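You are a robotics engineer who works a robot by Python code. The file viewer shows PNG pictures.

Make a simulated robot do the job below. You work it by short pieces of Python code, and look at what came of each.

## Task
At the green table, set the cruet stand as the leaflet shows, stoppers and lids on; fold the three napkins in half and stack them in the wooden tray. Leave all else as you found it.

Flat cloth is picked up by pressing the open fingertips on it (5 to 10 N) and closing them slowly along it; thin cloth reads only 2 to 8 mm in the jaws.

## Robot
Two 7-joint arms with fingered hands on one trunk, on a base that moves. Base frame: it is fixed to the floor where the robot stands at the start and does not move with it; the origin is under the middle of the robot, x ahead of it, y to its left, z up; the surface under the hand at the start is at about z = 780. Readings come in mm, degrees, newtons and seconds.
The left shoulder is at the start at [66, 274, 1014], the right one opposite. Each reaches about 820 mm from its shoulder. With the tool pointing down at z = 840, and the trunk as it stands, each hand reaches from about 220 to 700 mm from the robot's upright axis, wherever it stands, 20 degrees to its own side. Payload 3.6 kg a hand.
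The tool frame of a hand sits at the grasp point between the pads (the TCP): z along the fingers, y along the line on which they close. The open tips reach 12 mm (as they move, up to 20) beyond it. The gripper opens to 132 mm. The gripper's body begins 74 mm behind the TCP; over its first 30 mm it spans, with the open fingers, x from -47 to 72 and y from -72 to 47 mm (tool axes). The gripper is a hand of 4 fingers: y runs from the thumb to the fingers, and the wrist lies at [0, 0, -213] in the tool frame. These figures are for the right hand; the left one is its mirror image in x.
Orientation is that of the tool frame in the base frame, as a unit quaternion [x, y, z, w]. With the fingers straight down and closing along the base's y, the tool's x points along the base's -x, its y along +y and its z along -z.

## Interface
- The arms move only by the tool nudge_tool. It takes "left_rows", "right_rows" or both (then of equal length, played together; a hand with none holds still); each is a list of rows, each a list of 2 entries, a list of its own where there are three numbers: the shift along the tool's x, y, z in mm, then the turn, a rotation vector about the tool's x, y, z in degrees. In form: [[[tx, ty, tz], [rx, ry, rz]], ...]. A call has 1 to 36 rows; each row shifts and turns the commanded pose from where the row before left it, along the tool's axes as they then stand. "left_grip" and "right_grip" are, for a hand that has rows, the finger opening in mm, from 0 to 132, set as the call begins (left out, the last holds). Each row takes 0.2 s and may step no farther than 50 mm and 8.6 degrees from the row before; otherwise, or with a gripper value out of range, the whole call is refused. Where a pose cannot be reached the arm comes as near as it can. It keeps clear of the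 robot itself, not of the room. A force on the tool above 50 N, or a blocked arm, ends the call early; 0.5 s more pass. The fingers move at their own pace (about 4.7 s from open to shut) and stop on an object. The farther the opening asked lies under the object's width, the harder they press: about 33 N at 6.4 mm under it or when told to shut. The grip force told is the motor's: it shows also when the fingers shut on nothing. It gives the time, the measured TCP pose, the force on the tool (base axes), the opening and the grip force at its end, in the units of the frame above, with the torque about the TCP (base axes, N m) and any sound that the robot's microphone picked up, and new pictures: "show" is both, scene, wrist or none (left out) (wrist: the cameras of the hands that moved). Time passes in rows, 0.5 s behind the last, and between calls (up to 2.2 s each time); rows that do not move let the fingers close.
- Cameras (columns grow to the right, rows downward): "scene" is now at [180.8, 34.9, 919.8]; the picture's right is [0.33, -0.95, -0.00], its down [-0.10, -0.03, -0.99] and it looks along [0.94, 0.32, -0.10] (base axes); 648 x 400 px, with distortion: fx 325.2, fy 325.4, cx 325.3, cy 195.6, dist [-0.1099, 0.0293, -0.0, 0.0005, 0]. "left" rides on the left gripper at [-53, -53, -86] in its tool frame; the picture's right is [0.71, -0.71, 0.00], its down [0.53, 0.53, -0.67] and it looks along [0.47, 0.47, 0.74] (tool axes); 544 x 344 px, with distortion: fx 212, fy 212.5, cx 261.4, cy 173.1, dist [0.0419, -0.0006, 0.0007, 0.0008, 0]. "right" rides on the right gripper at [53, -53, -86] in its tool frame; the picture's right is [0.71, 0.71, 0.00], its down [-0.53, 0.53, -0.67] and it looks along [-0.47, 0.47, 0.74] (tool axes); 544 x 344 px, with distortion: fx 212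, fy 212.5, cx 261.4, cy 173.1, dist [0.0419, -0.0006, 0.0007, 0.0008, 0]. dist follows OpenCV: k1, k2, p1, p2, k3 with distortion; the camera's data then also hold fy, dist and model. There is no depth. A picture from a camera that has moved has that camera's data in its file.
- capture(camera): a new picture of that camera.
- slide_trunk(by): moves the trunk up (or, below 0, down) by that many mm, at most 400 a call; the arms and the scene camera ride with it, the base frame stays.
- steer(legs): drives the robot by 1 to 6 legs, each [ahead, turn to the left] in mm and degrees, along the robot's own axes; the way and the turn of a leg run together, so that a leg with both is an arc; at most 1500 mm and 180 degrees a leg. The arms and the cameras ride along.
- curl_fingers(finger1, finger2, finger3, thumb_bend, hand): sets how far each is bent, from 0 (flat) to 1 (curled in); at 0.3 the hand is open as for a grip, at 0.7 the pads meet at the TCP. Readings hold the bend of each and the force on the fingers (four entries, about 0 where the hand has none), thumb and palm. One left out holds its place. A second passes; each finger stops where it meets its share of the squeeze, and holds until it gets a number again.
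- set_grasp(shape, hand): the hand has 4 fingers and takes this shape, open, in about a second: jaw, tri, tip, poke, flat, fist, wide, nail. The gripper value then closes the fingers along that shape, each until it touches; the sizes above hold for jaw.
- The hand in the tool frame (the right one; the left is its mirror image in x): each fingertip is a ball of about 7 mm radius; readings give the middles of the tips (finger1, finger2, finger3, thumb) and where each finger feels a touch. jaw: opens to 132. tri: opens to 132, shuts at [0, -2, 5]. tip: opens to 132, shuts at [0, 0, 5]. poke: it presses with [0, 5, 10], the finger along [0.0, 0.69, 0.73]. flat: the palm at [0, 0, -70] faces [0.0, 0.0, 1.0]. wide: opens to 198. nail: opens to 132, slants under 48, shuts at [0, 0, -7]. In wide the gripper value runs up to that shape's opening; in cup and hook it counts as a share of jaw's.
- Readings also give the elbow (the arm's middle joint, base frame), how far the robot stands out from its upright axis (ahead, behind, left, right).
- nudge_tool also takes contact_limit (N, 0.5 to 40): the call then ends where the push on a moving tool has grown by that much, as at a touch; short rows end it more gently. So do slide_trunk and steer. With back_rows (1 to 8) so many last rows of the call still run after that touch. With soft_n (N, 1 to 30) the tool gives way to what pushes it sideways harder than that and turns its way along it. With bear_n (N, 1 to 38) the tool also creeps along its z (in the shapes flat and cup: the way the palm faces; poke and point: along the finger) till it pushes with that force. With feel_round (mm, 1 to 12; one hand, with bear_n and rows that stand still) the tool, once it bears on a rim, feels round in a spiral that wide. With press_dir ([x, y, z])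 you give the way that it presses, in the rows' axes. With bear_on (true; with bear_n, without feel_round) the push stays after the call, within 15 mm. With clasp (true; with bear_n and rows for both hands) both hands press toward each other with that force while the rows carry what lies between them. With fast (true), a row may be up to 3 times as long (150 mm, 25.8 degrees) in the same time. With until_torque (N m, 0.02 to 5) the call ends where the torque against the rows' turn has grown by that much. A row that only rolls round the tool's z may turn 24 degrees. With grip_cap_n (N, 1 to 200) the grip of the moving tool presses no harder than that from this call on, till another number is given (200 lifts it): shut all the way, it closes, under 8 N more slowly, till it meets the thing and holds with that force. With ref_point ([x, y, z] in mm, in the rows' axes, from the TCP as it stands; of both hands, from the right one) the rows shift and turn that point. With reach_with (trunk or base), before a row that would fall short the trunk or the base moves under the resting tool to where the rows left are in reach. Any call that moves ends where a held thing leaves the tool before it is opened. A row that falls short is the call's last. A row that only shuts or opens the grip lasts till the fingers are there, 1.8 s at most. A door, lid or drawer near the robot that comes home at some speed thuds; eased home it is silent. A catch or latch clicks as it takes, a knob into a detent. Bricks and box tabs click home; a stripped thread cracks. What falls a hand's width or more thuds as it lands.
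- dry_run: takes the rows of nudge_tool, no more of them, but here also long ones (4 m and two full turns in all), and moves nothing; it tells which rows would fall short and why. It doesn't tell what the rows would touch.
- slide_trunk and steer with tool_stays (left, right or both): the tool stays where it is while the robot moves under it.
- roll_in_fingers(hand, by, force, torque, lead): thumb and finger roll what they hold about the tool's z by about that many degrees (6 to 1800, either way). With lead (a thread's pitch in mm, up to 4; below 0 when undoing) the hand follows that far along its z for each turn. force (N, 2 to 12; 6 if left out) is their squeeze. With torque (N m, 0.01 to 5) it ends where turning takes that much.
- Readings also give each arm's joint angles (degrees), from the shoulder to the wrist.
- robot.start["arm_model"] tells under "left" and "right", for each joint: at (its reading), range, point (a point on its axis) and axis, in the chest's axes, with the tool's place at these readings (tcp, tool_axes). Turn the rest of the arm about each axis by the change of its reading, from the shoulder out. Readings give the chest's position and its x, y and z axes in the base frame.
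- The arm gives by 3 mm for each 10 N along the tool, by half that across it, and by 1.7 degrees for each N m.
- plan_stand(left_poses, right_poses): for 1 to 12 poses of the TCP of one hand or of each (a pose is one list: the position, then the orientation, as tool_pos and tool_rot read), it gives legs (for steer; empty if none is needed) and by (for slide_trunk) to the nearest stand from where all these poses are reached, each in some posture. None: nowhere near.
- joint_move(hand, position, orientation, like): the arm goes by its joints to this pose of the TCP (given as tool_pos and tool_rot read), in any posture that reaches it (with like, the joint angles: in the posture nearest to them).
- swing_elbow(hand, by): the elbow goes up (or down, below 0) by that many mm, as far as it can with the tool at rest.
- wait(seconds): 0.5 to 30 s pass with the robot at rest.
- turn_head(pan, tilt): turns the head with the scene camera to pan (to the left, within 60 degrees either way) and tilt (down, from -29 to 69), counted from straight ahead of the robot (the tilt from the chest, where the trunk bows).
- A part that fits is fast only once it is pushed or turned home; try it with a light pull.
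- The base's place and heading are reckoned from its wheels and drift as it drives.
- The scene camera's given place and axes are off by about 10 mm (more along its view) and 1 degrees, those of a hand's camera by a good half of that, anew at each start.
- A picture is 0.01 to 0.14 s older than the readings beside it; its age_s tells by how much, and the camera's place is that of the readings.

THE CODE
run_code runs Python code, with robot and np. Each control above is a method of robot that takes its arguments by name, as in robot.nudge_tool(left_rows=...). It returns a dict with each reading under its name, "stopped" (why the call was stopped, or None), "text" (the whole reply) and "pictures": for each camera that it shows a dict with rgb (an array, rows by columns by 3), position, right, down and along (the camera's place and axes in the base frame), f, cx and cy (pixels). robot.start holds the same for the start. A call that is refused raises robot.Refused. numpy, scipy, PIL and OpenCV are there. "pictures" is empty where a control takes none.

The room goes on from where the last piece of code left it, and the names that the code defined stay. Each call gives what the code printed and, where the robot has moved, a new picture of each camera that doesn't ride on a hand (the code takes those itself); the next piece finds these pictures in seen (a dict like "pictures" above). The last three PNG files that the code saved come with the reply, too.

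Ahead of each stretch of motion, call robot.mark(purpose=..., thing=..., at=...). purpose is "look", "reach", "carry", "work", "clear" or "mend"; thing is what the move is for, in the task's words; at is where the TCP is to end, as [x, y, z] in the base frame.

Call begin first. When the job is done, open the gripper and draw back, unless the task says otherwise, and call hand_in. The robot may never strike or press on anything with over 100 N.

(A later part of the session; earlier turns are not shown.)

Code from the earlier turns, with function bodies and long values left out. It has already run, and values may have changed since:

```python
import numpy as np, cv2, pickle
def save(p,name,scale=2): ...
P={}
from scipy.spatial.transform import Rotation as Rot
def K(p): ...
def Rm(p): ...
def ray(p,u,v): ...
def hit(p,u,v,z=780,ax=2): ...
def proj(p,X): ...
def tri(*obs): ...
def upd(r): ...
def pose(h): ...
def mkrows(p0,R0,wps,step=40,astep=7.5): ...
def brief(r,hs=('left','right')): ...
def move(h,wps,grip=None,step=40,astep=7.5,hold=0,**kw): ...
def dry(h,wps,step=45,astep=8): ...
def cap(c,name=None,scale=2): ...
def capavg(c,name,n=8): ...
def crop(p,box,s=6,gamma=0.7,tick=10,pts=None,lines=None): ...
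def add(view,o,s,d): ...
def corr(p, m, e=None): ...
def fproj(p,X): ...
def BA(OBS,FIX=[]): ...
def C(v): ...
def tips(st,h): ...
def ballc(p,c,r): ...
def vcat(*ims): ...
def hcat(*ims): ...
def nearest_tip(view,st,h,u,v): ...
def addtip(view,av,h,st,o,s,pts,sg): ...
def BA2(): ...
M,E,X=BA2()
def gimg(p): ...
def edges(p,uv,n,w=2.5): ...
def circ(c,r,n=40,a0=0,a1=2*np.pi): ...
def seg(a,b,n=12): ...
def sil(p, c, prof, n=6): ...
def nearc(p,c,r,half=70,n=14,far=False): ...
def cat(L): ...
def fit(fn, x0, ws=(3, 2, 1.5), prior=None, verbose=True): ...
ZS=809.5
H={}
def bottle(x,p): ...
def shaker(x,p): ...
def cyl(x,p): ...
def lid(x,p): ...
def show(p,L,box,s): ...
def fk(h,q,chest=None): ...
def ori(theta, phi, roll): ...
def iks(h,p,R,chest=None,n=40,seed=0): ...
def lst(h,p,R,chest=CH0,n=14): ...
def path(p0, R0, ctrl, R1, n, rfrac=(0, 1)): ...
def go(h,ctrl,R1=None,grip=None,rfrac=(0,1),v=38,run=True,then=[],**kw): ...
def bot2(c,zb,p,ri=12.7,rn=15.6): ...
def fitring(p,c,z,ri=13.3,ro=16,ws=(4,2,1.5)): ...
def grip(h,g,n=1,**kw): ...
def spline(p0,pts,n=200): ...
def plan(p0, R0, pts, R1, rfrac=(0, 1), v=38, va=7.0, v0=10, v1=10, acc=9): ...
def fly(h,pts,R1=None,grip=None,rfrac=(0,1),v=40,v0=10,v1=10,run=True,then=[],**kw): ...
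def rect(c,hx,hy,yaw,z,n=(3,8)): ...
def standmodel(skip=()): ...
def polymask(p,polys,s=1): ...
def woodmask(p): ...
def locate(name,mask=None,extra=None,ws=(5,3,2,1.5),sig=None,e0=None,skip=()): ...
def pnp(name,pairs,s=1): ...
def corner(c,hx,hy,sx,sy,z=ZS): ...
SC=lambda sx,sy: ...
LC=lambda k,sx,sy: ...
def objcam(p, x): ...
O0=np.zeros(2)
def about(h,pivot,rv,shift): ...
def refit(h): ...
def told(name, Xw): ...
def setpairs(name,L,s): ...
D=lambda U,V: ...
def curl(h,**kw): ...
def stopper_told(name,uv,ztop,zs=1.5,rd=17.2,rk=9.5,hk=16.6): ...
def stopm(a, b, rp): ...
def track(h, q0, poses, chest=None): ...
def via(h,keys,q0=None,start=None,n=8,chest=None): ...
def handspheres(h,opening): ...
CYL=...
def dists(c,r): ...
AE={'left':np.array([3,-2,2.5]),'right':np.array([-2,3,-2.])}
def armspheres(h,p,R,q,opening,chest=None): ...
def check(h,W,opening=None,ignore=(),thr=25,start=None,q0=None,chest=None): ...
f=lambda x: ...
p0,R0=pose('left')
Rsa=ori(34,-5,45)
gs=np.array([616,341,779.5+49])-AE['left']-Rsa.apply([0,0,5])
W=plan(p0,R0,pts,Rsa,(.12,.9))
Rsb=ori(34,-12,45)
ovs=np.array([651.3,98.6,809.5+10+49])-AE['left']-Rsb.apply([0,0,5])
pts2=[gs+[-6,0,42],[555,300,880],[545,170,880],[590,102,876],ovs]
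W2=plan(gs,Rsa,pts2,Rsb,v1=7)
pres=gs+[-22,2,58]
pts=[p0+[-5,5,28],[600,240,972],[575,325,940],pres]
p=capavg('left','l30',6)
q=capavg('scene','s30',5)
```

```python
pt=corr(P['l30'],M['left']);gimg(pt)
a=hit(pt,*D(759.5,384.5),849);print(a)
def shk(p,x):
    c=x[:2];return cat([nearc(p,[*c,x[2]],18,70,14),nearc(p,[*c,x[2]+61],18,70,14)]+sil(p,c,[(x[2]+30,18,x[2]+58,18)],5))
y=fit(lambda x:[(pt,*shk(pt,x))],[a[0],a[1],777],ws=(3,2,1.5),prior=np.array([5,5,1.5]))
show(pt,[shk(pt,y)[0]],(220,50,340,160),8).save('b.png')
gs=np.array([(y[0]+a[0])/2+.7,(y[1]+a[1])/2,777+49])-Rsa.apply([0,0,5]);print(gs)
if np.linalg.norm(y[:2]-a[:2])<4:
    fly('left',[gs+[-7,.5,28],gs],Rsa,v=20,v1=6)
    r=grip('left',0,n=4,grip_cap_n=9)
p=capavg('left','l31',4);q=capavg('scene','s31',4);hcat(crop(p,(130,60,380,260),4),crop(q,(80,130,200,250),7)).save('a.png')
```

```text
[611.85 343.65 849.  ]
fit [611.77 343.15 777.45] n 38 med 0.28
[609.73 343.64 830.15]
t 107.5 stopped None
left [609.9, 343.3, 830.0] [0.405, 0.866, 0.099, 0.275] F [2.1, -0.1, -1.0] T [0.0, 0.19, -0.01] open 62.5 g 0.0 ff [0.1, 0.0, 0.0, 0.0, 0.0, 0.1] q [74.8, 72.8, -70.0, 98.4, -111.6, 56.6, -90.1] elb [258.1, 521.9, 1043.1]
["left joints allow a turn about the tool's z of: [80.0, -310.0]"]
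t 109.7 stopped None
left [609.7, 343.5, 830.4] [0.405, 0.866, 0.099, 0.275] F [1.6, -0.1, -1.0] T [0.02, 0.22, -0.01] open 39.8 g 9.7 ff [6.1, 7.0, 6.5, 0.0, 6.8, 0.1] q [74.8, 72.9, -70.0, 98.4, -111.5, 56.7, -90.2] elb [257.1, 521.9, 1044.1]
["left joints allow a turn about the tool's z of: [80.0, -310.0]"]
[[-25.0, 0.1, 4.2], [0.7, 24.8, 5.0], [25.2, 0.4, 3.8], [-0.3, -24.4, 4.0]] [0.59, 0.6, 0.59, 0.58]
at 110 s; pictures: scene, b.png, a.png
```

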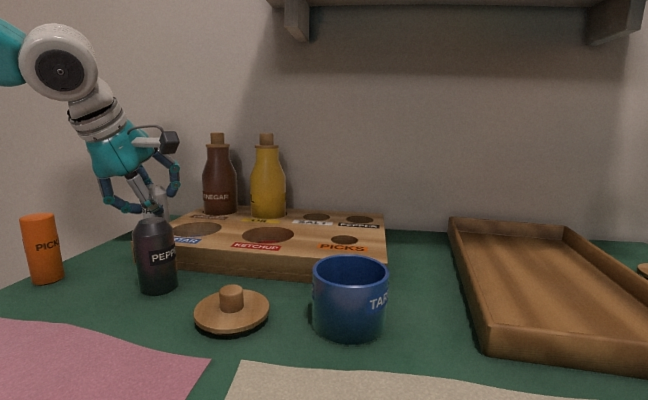

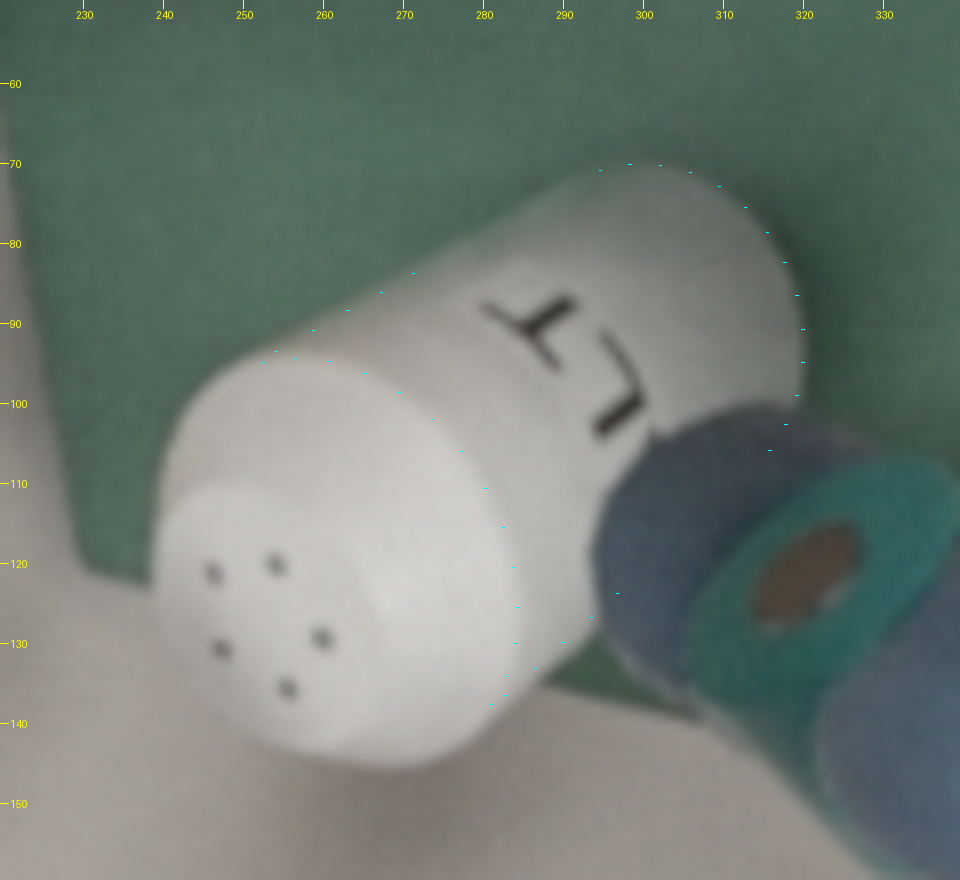

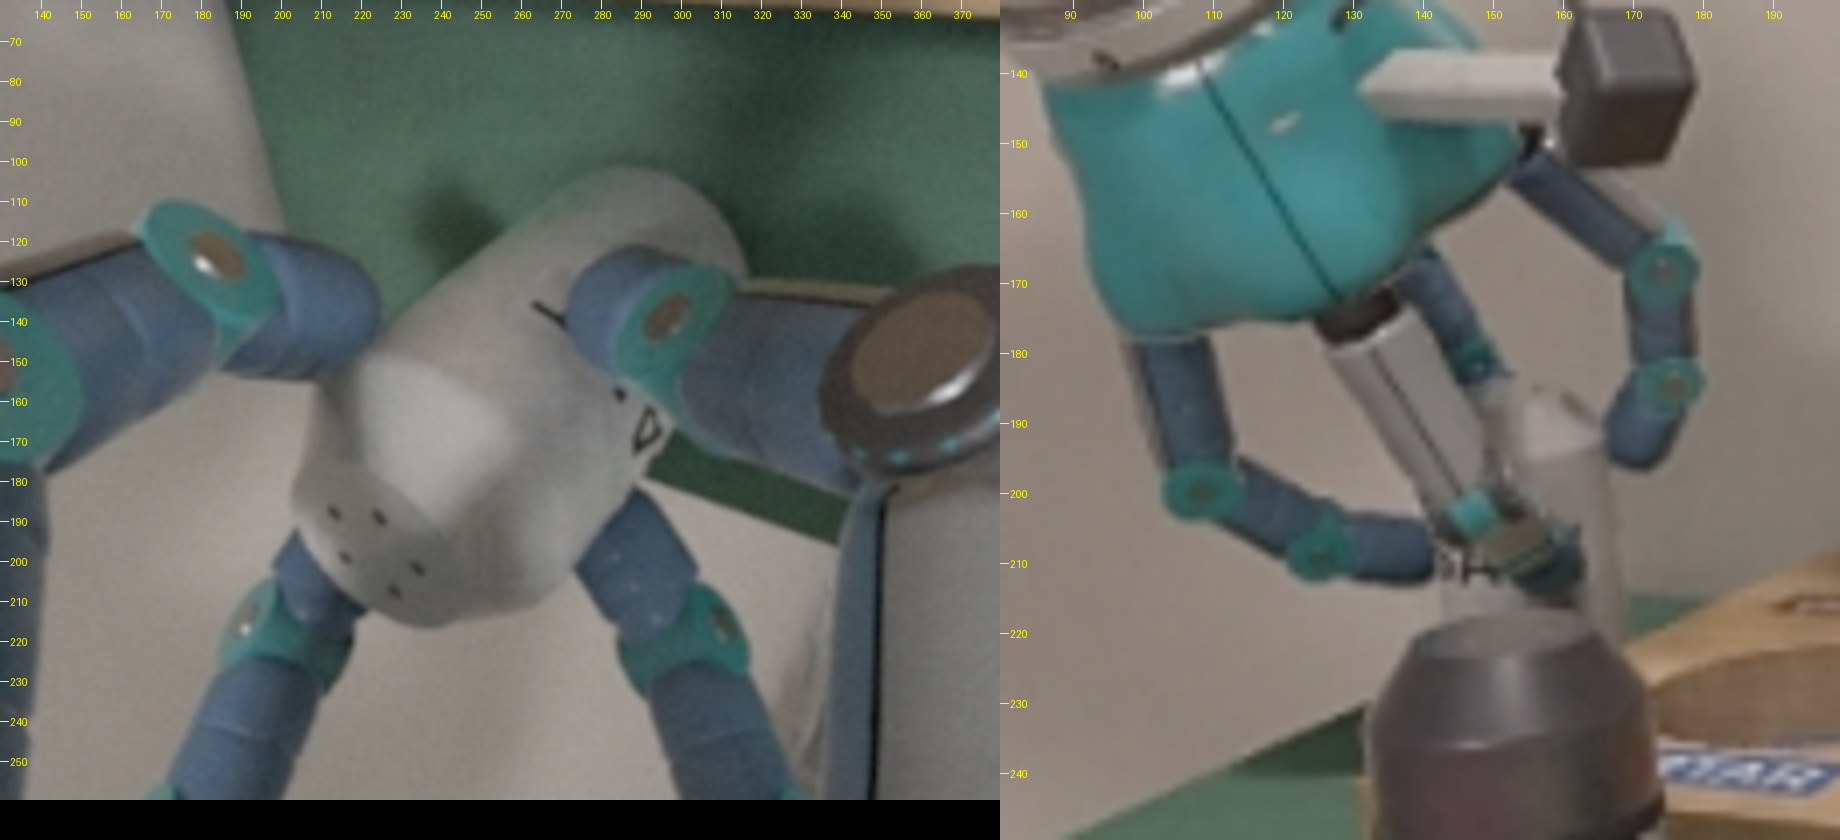

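```python
p0,R0=pose('left')
ovs=np.array([651.3,98.6,809.5+10+49])-np.array([3,-2.5,2.5])-Rsb.apply([0,0,5])+[-1.5,0,0]
pts2=[p0+[-6,0,40],[555,300,876],[545,170,876],[590,102,874],ovs]
robot.mark(purpose="carry",thing="salt",at=list(ovs-[0,0,30]))
fly('left',pts2,Rsb,v1=7)
p=capavg('left','l32',6);q=capavg('scene','s32',5);save(p,'a.png',3);crop(q,(240,110,400,260),8).save('b.png')
```

```text
t 113.0 stopped None
left [645.2, 102.3, 869.1] [0.456, 0.84, 0.088, 0.28] F [1.4, -0.4, -2.2] T [0.02, 0.09, 0.01] open 39.4 g 9.0 ff [6.0, 7.0, 6.1, 0.1, 6.2, 0.0] q [89.8, 39.6, -71.3, 82.8, -116.5, 69.7, -80.8] elb [362.9, 364.2, 1042.9]
["left joints allow a turn about the tool's z of: [90.0, -280.0]"]
at 113 s; pictures: scene, a.png, b.png
```

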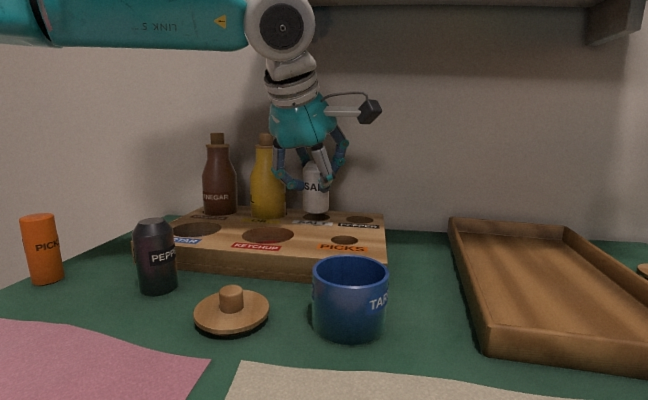

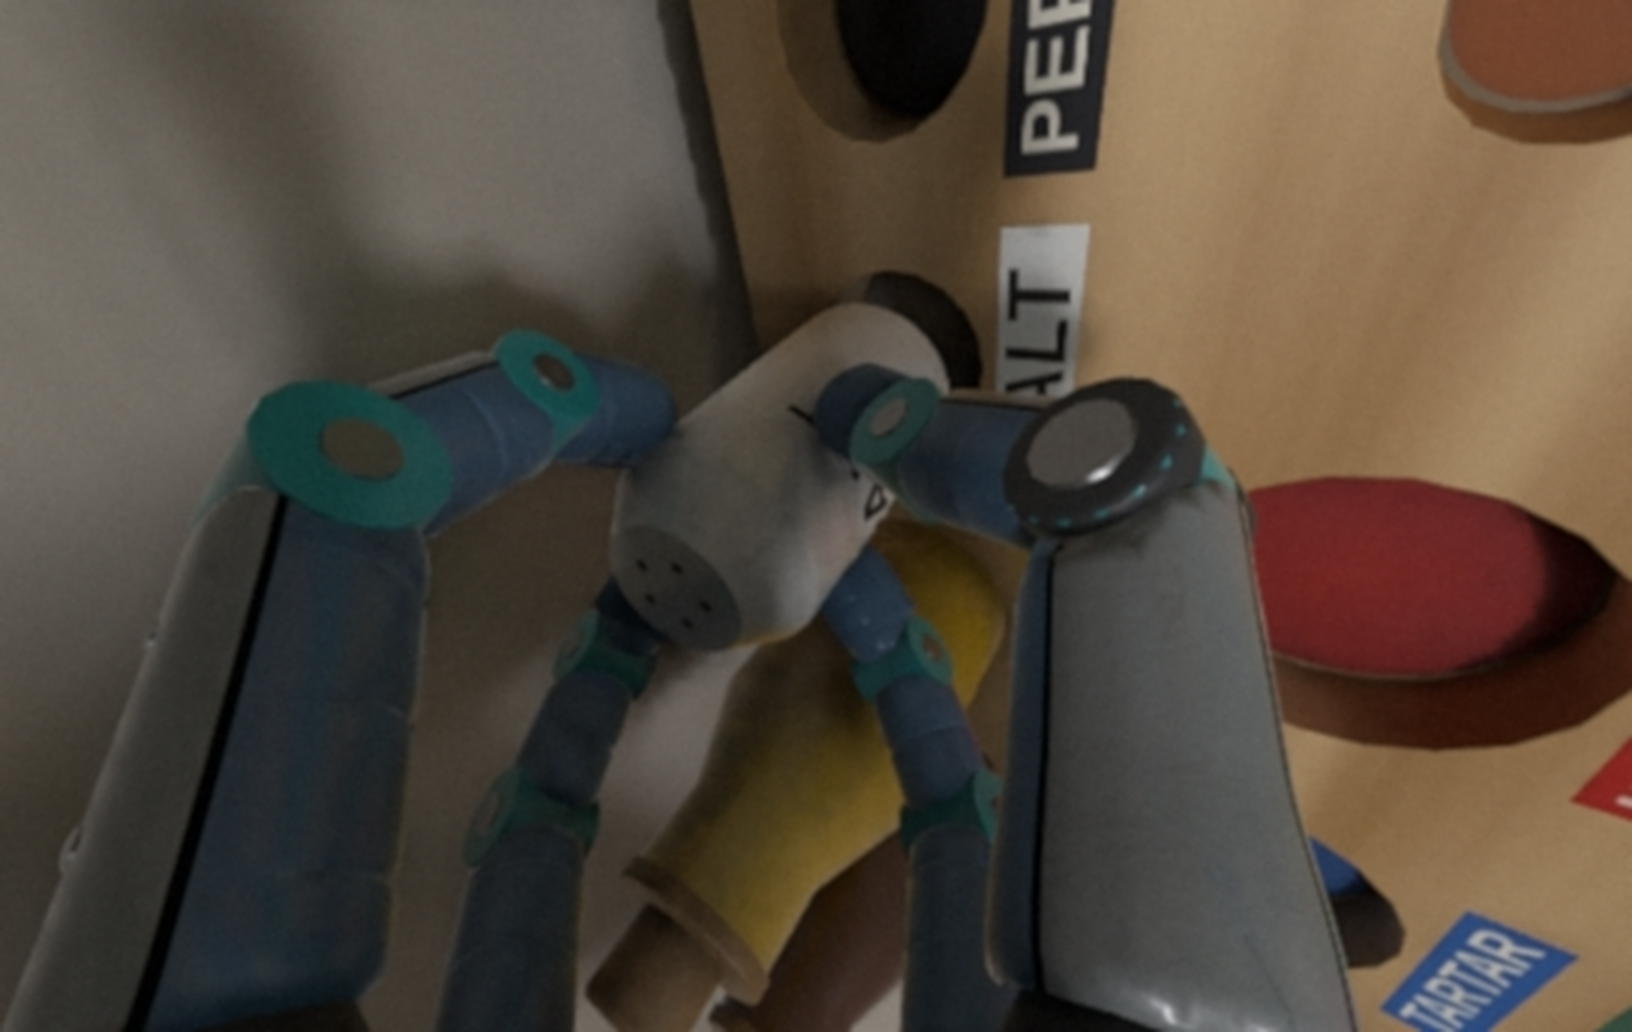

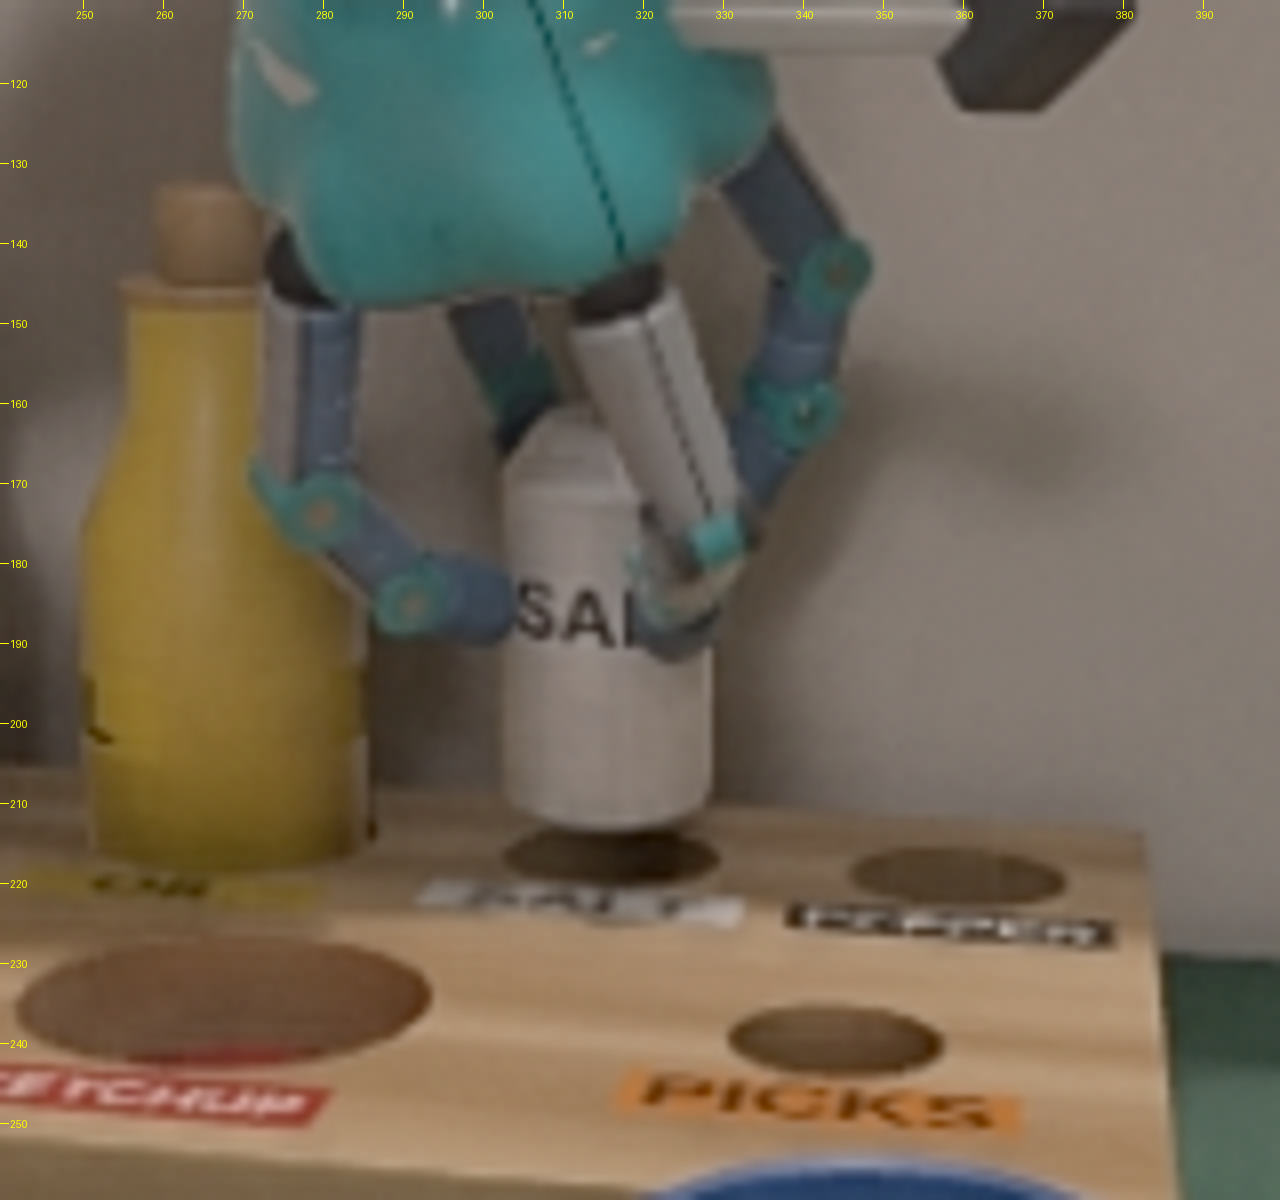

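```python
SM3=[[(600,400),(725,400),(725,650),(600,650)],[(740,400),(865,400),(865,660),(740,660)],[(390,630),(525,630),(540,890),(390,890)],[(930,750),(1175,750),(1175,1030),(930,1030)]]
hs=locate('s32',polymask(P['s32'],SM3+[[(895,400),(1000,400),(1000,643),(895,643)]],3),ws=(2,1.5));hs.pop('mask')
e0=setpairs('l32',[(LC('P',1,1),(1004,178)),(LC('P',-1,1),(1095,169)),(LC('S',1,-1),(1000,227)),(LC('S',-1,-1),(1090,223)),(LC('K',1,1),(1572,799)),(LC('T',1,-1),(1466,911)),(LC('T',-1,-1),(1578,957))],3)
FM=[[(0,1032),(240,400),(500,320),(700,380),(850,290),(960,370),(1200,370),(1260,500),(1360,1032)]]
hl=locate('l32',polymask(P['l32'],FM,3),e0=e0,ws=(2,1.5),skip=('hO','hV','O','V'));hl.pop('mask')
hv=fit(lambda x:[(hl,*nearc(hl,x[:3],19.5,65,24)),(hs,*nearc(hs,x[:3],19.5,100,24))],[*H['hS'][:2],ZS],ws=(2,1.5))
def fsh(x,top):
    a,b=objcam(hl,x),objcam(hs,x)
    return [(a,*cat([nearc(a,[0,0,0],18,70,24),sil(a,O0,[(3,18,45,18)],12)[0],nearc(a,[0,0,72],11,170,24)])),(b,*cat(sil(b,O0,[(3,18,30,18)],12)+[nearc(b,[0,0,0],18,60,16)]))]
top=tri((hl,*D(672,589)),(hs,315,161.5));print(top)
x=fit(lambda x:fsh(x,0),[652,98.6,819.5,0,-2],ws=(3,2,1.5),prior=np.array([5,5,5,4,4]))
F=fsh(x,0);Rx=Rot.from_rotvec(np.radians([x[3],x[4],0]));hcat(show(hl,[Rx.apply(F[0][1])+x[:3],circ(hv,19.5)[0]],(190,70,350,230),6),show(hs,[Rx.apply(F[1][1])+x[:3],circ(hv,19.5)[0]],(290,150,345,230),12)).save('a.png')
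```

```text
fit [ 0.24  0.1  -0.95 -0.   -0.09 -0.02] n 357 med 0.18
pnp [ 3.96 -1.48  4.21 -0.29  0.06  0.14] [ 0.15 -0.28 -2.16  0.62  2.66 -0.65 -1.08 -0.38  0.7   1.8   1.9   0.18 -1.87 -1.49]
fit [ 3.5  -1.71  4.74 -0.28  0.04  0.02] n 115 med 0.26
fit [651.22  98.18 809.5 ] n 47 med 0.14
(array([648.02, 100.04, 891.18]), [array([-0.4,  1.1]), array([0.2, 0.3])])
fit [652.37  99.2  821.77   1.81  -6.37] n 95 med 0.31
at 113 s; pictures: a.png
```

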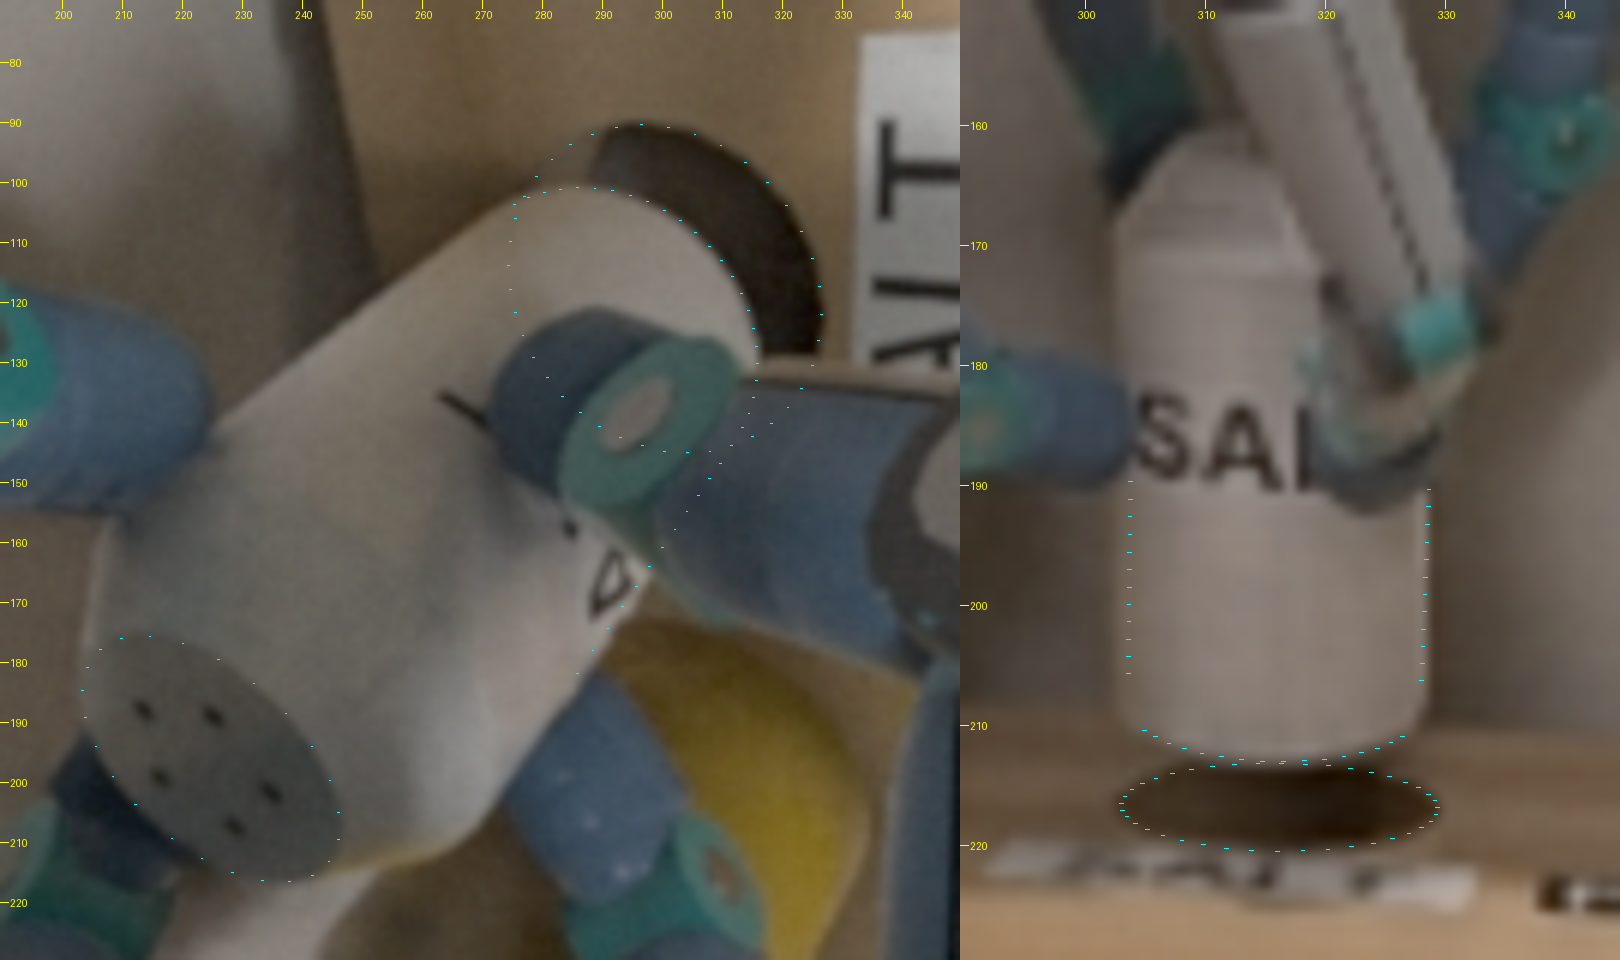

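```python
foot=told('l32',x[:3])
p1,R1=about('left',foot,[-.6,4.6,0],[-.9,-1.3,-6])
robot.mark(purpose="carry",thing="salt",at=list(p1-[0,0,26]))
r=move('left',[(p1,R1,3),(p1-[0,0,30],R1,4)],contact_limit=5,astep=2.5)
p=capavg('left','l33',3);q=capavg('scene','s33',3);hcat(crop(p,(190,70,350,230),6),crop(q,(270,140,370,240),9)).save('a.png')
```

```text
t 115.8 stopped stopped in row 11 (left hand): the force on the tool changed by as much as was asked; the commanded pose now lies on the row's line, as far along as the tool got
left [648.2, 100.4, 839.2] [0.458, 0.851, 0.066, 0.249] F [1.6, -0.5, -0.7] T [0.06, 0.16, 0.0] open 39.1 g 9.5 ff [6.1, 7.1, 6.6, 0.0, 7.0, 0.1] q [88.1, 37.0, -71.6, 77.2, -113.1, 68.6, -84.4] elb [366.3, 353.1, 1028.8]
["left joints allow a turn about the tool's z of: [90.0, -290.0]", "stopped in row 11 (left hand): the force on the tool changed by as much as was asked; the commanded pose now lies on the row's line, as far along as the tool got"]
at 116 s; pictures: scene, a.png
```

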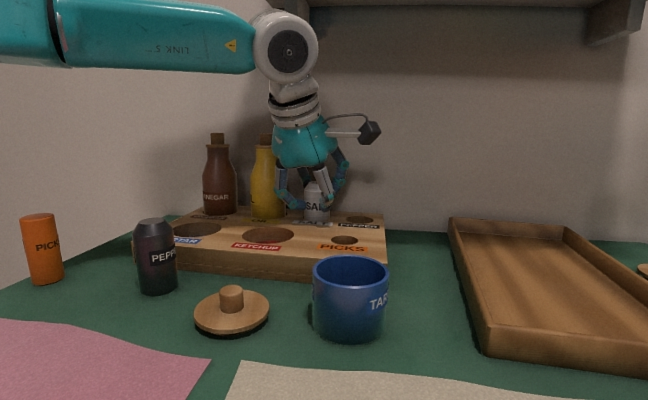

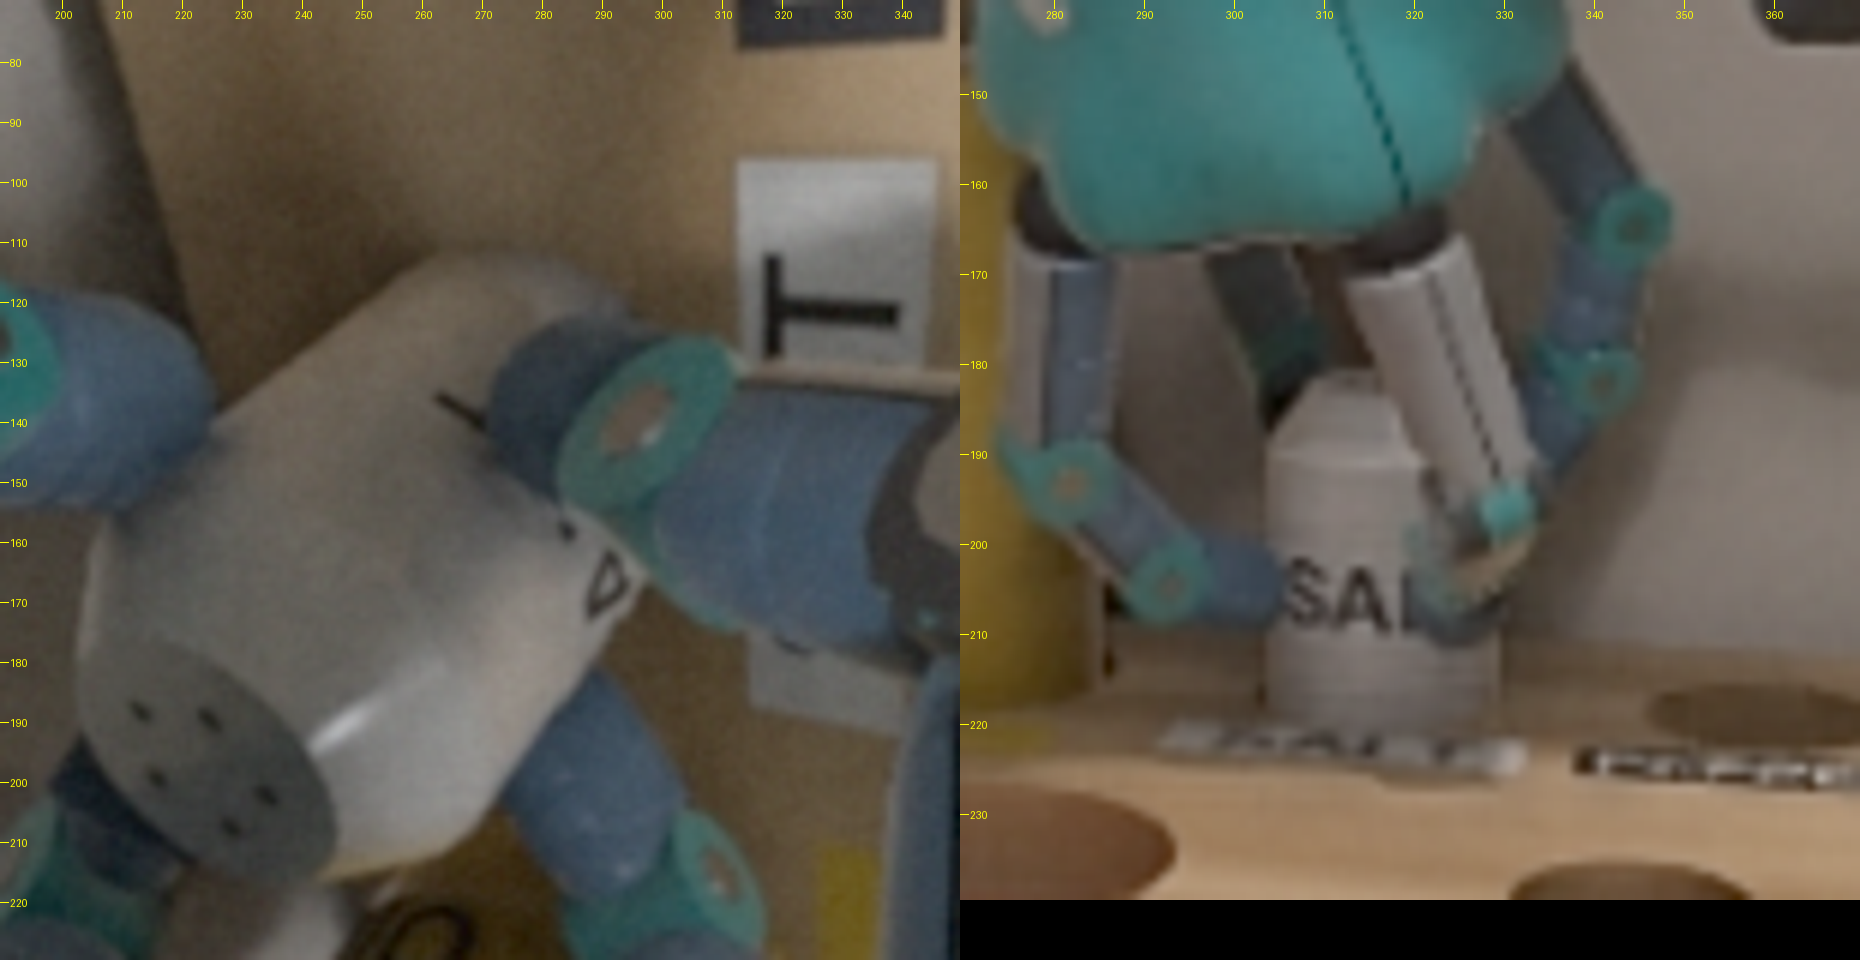

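```python
CYL['sal']=(651.3,98.4,18,861)
robot.mark(purpose="clear",thing="salt",at=[635,101,875])
r=grip('left',56,n=3)
p0,R0=pose('left')
Rpe=ori(34,0,45)
gp=np.array([460,228.5,779.5+49])-AE['left']-Rpe.apply([0,0,5]);prep=gp+[-22,0,58]
pts=[p0+[-10,1,32],[590,105,882],[490,170,890],prep]
W=plan(p0,R0,pts,Rpe,(.05,.6));q=check('left',W,58,thr=30)
check('left',plan(prep,Rpe,[gp+[-7,0,28],gp],Rpe),60,q0=q,thr=30)
```

```text
t 117.4 stopped None
left [648.3, 100.3, 839.0] [0.457, 0.851, 0.065, 0.25] F [1.5, -0.5, -1.1] T [0.04, 0.12, 0.01] open 55.6 g 0.0 ff [0.0, 0.0, 0.0, 0.0, 0.0, 0.0] q [88.1, 37.0, -71.6, 77.2, -113.1, 68.5, -84.4] elb [366.3, 353.1, 1028.8]
["left joints allow a turn about the tool's z of: [90.0, -290.0]"]
[[-33.9, -0.4, 5.6], [0.0, 34.3, 4.9], [33.6, -0.4, 5.3], [-0.3, -34.7, 5.5]] [0.53, 0.53, 0.53, 0.53]
11 rows; ikerr 0.0 q [  83.   74.  -66.  141. -116.   85.  -47.] {'sal': (7.2, 'finger', 0), 'shelf': (8.1, 'wrist', 3), 'oil': (9.6, 'finger', 0), 'oiln': (13.7, 'finger', 2), 'pep': (14.9, 'finger', 8), 'stand': (17.2, 'finger', 0), 'oilk': (18.3, 'finger', 2), 'wall': (19.1, 'finger', 0)}
4 rows; ikerr 0.0 q [  77.   70.  -72.  136. -128.   81.  -47.] {'pep': (8.3, 'finger', 2), 'table': (27.4, 'finger', 3)}
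at 117 s; pictures: scene
```

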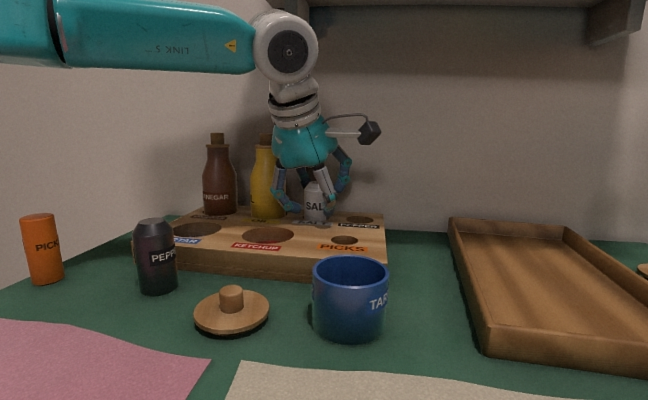

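```python
Rpe=ori(32,0,45)
gp=np.array([460,228.5,779.5+49])-AE['left']-Rpe.apply([0,0,5]);prep=gp+[-14,0,58]
pts=[p0+[-11,0,27],[585,103,870],[500,150,888],prep]
W=plan(p0,R0,pts,Rpe,(0,.3));q=check('left',W,58,thr=30)
robot.mark(purpose="reach",thing="pepper",at=list(gp))
r=move('left',W,grip=60,astep=8.55)
p=capavg('left','l34',6);q=capavg('scene','s34',5);save(p,'a.png',3);crop(q,(60,100,330,300),6).save('b.png')
```

```text
11 rows; ikerr 0.0 q [  84.   73.  -66.  138. -114.   84.  -49.] {'sal': (7.6, 'finger', 0), 'oil': (11.0, 'finger', 0), 'oiln': (13.9, 'finger', 2), 'pep': (14.1, 'finger', 8), 'stand': (17.1, 'finger', 0), 'wall': (20.4, 'finger', 0), 'oilk': (20.5, 'finger', 2), 'shelf': (20.8, 'wrist', 3)}
t 120.2 stopped None
left [439.5, 230.7, 888.7] [0.369, 0.889, 0.101, 0.253] F [2.1, -0.3, -0.7] T [0.04, 0.24, 0.01] open 60.0 g 0.0 ff [0.0, 0.0, 0.0, 0.0, 0.0, 0.1] q [83.4, 73.4, -65.2, 137.8, -112.7, 84.1, -50.0] elb [262.8, 513.9, 1078.1]
["left joints allow a turn about the tool's z of: [130.0, -240.0]"]
at 120 s; pictures: scene, a.png, b.png
```

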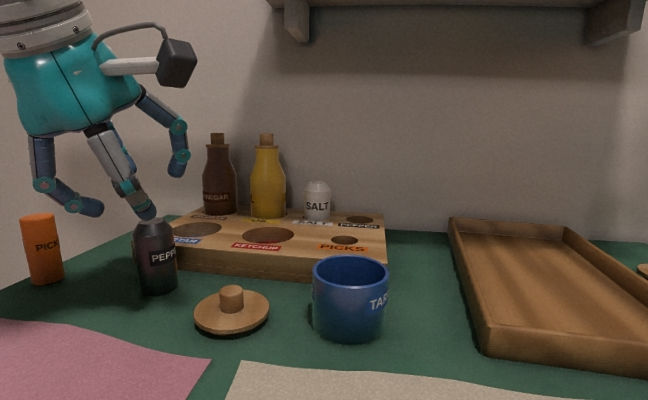

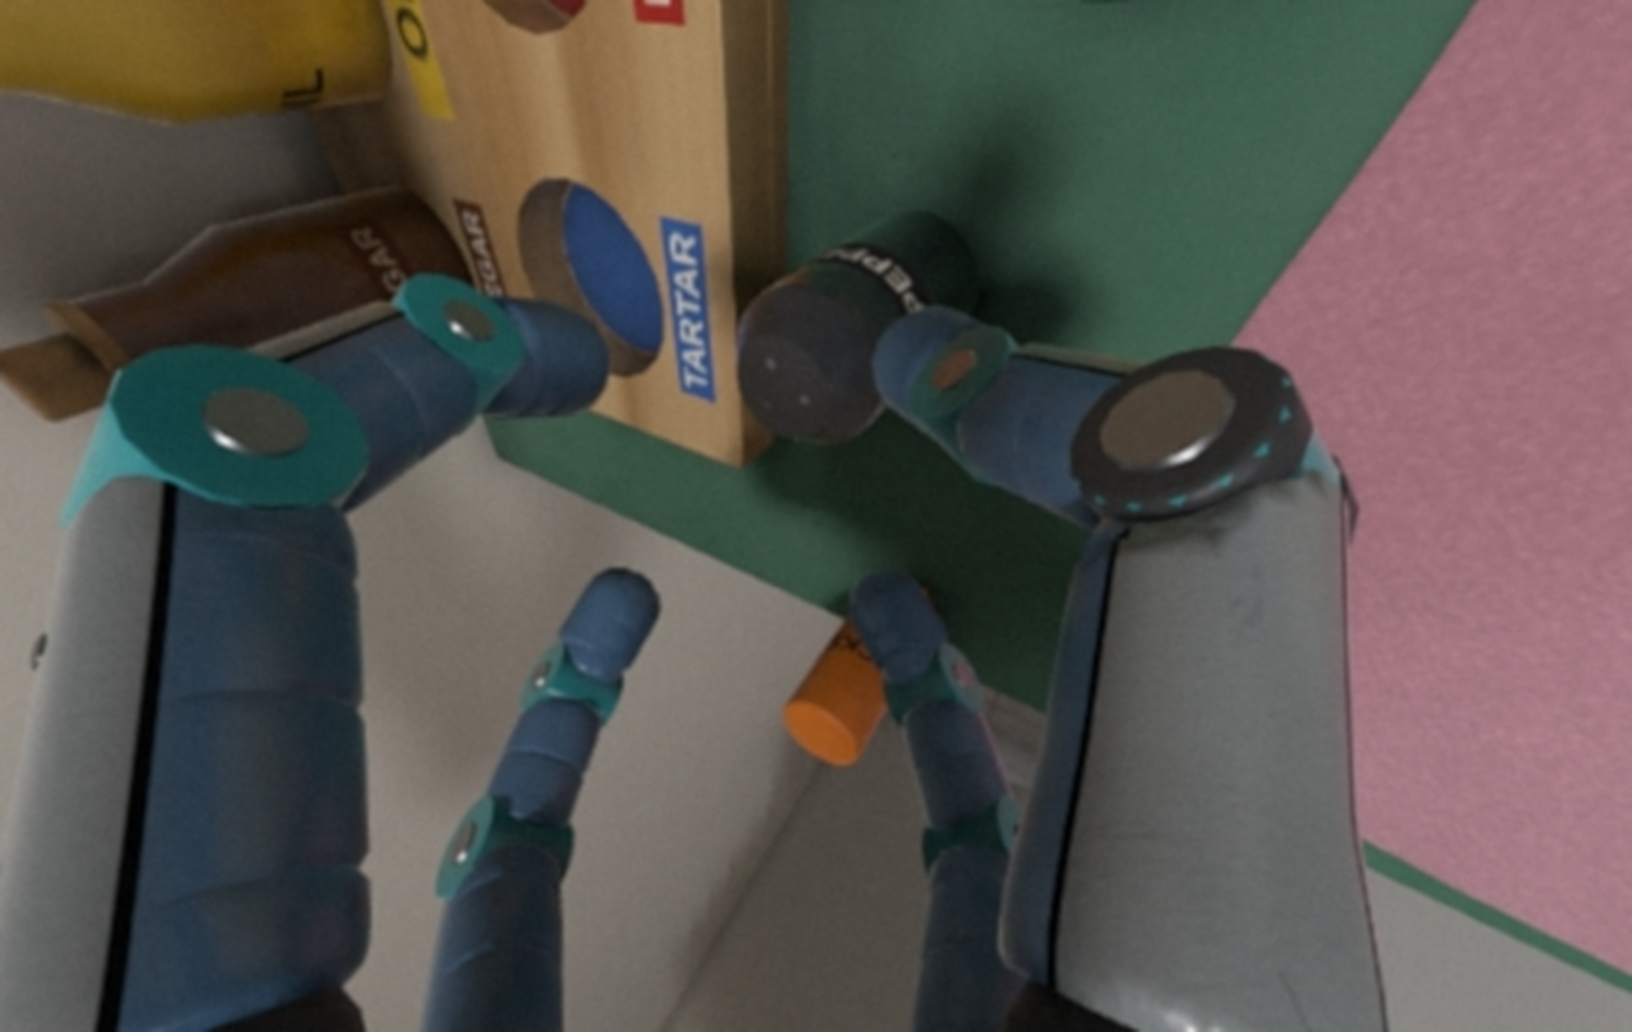

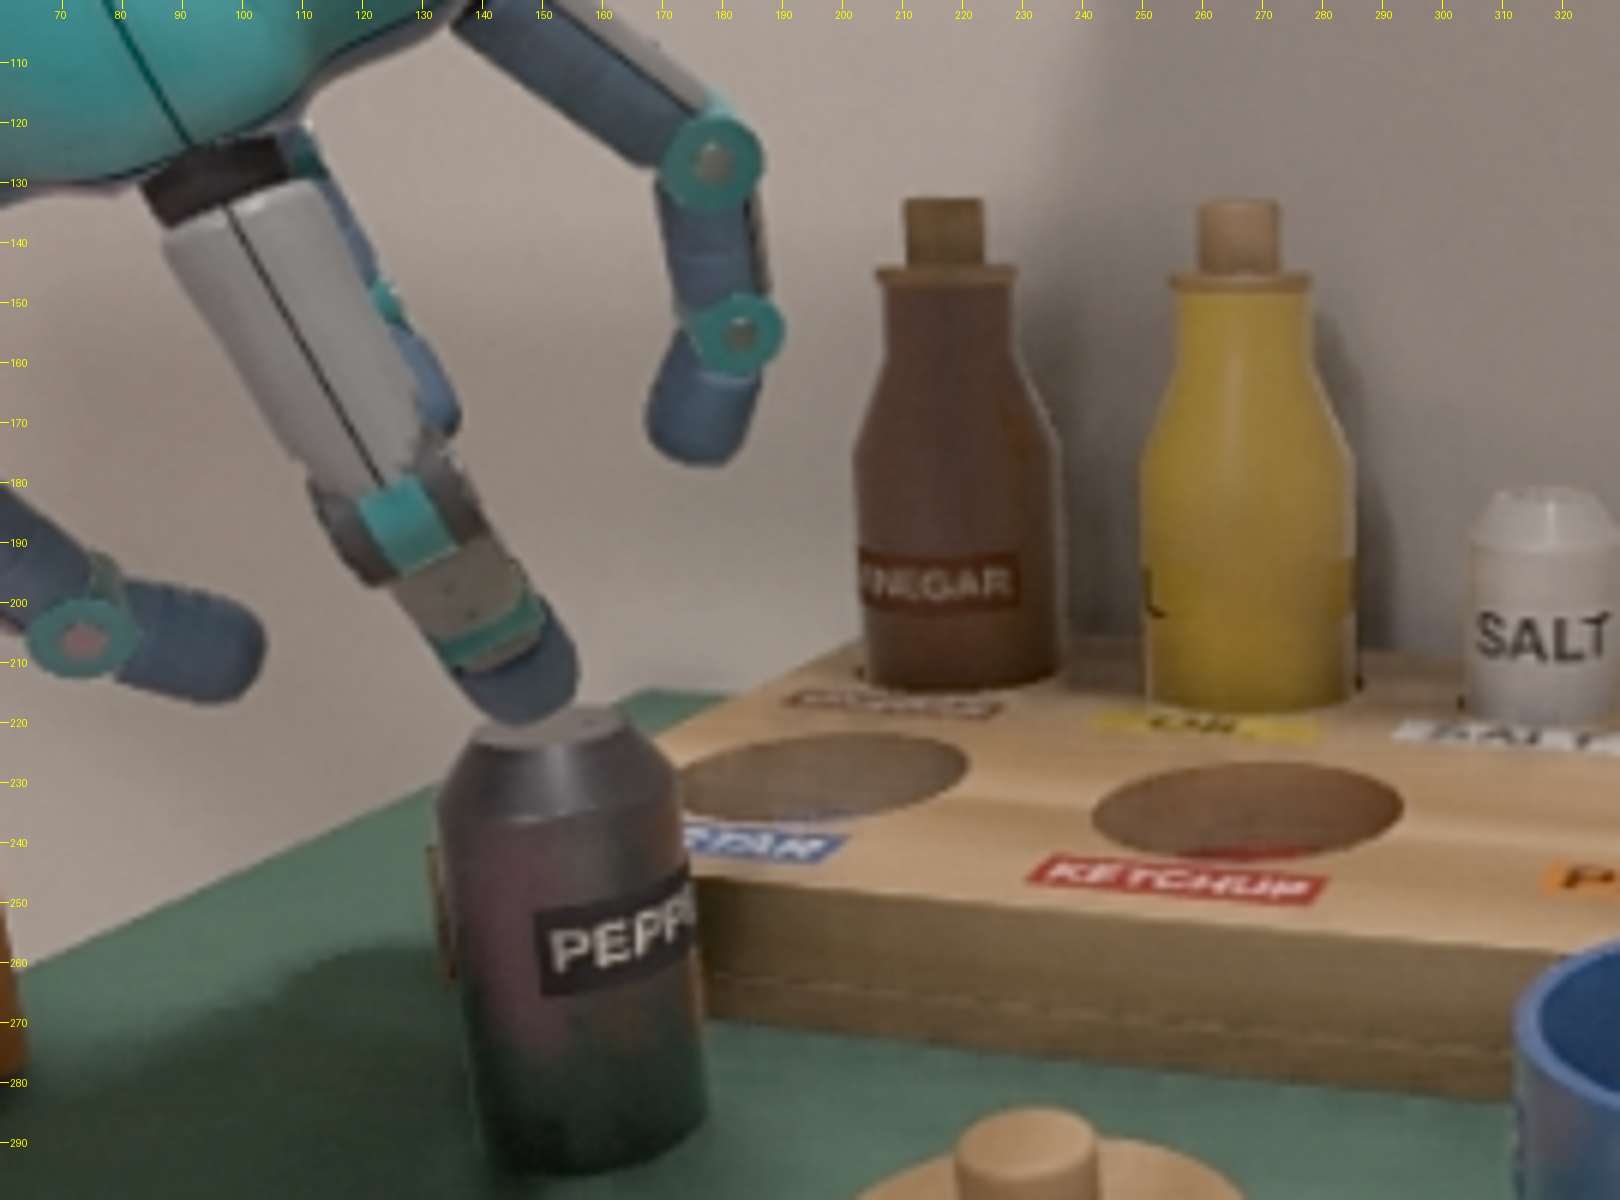

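```python
pt=corr(P['l34'],M['left']);gimg(pt)
a=hit(pt,*D(785,386),849);print(a)
y=fit(lambda x:[(pt,*cat([shk(pt,x),nearc(pt,[x[0],x[1],x[2]+61],18,100,16,far=True)]))],[a[0],a[1],777],ws=(3,2,1.5),prior=np.array([5,5,1.5]))
show(pt,[shk(pt,y)[0]],(220,50,340,160),8).save('b.png')
gp=np.array([(y[0]+a[0])/2+.7,(y[1]+a[1])/2,777+49])-Rpe.apply([0,0,5]);print(gp)
if np.linalg.norm(y[:2]-a[:2])<4 and np.linalg.norm(a[:2]-[456.5,230])<6:
    fly('left',[gp+[-6,0,28],gp],Rpe,v=20,v1=6)
    r=grip('left',0,n=4,grip_cap_n=9)
p=capavg('left','l35',4);q=capavg('scene','s35',4);hcat(crop(p,(130,60,380,260),4),crop(q,(70,160,220,310),6)).save('a.png')
```

```text
[454.88 228.23 849.  ]
fit [454.29 228.96 778.7 ] n 44 med 0.4
[452.64 228.6  830.24]
t 121.5 stopped None
left [453.5, 229.0, 830.4] [0.37, 0.888, 0.108, 0.252] F [1.6, -0.6, -1.1] T [0.06, 0.12, 0.03] open 60.0 g 0.0 ff [0.0, 0.1, 0.1, 0.1, 0.0, 0.1] q [76.7, 69.1, -70.1, 135.0, -124.4, 81.7, -48.8] elb [274.2, 508.1, 1042.0]
["left joints allow a turn about the tool's z of: [160.0, -250.0]"]
t 123.7 stopped None
left [453.0, 228.8, 830.3] [0.37, 0.888, 0.107, 0.251] F [1.1, -0.5, -1.3] T [0.04, 0.18, 0.03] open 35.9 g 8.6 ff [6.6, 7.7, 7.5, 0.0, 8.5, 0.0] q [76.7, 69.1, -70.2, 135.1, -124.3, 81.7, -48.8] elb [274.2, 508.1, 1042.0]
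["left joints allow a turn about the tool's z of: [160.0, -250.0]"]
[[-25.0, 0.1, 4.5], [-0.7, 26.5, 5.2], [23.5, 0.6, 5.2], [0.7, -22.6, 4.8]] [0.59, 0.58, 0.59, 0.6]
at 124 s; pictures: scene, b.png, a.png
```

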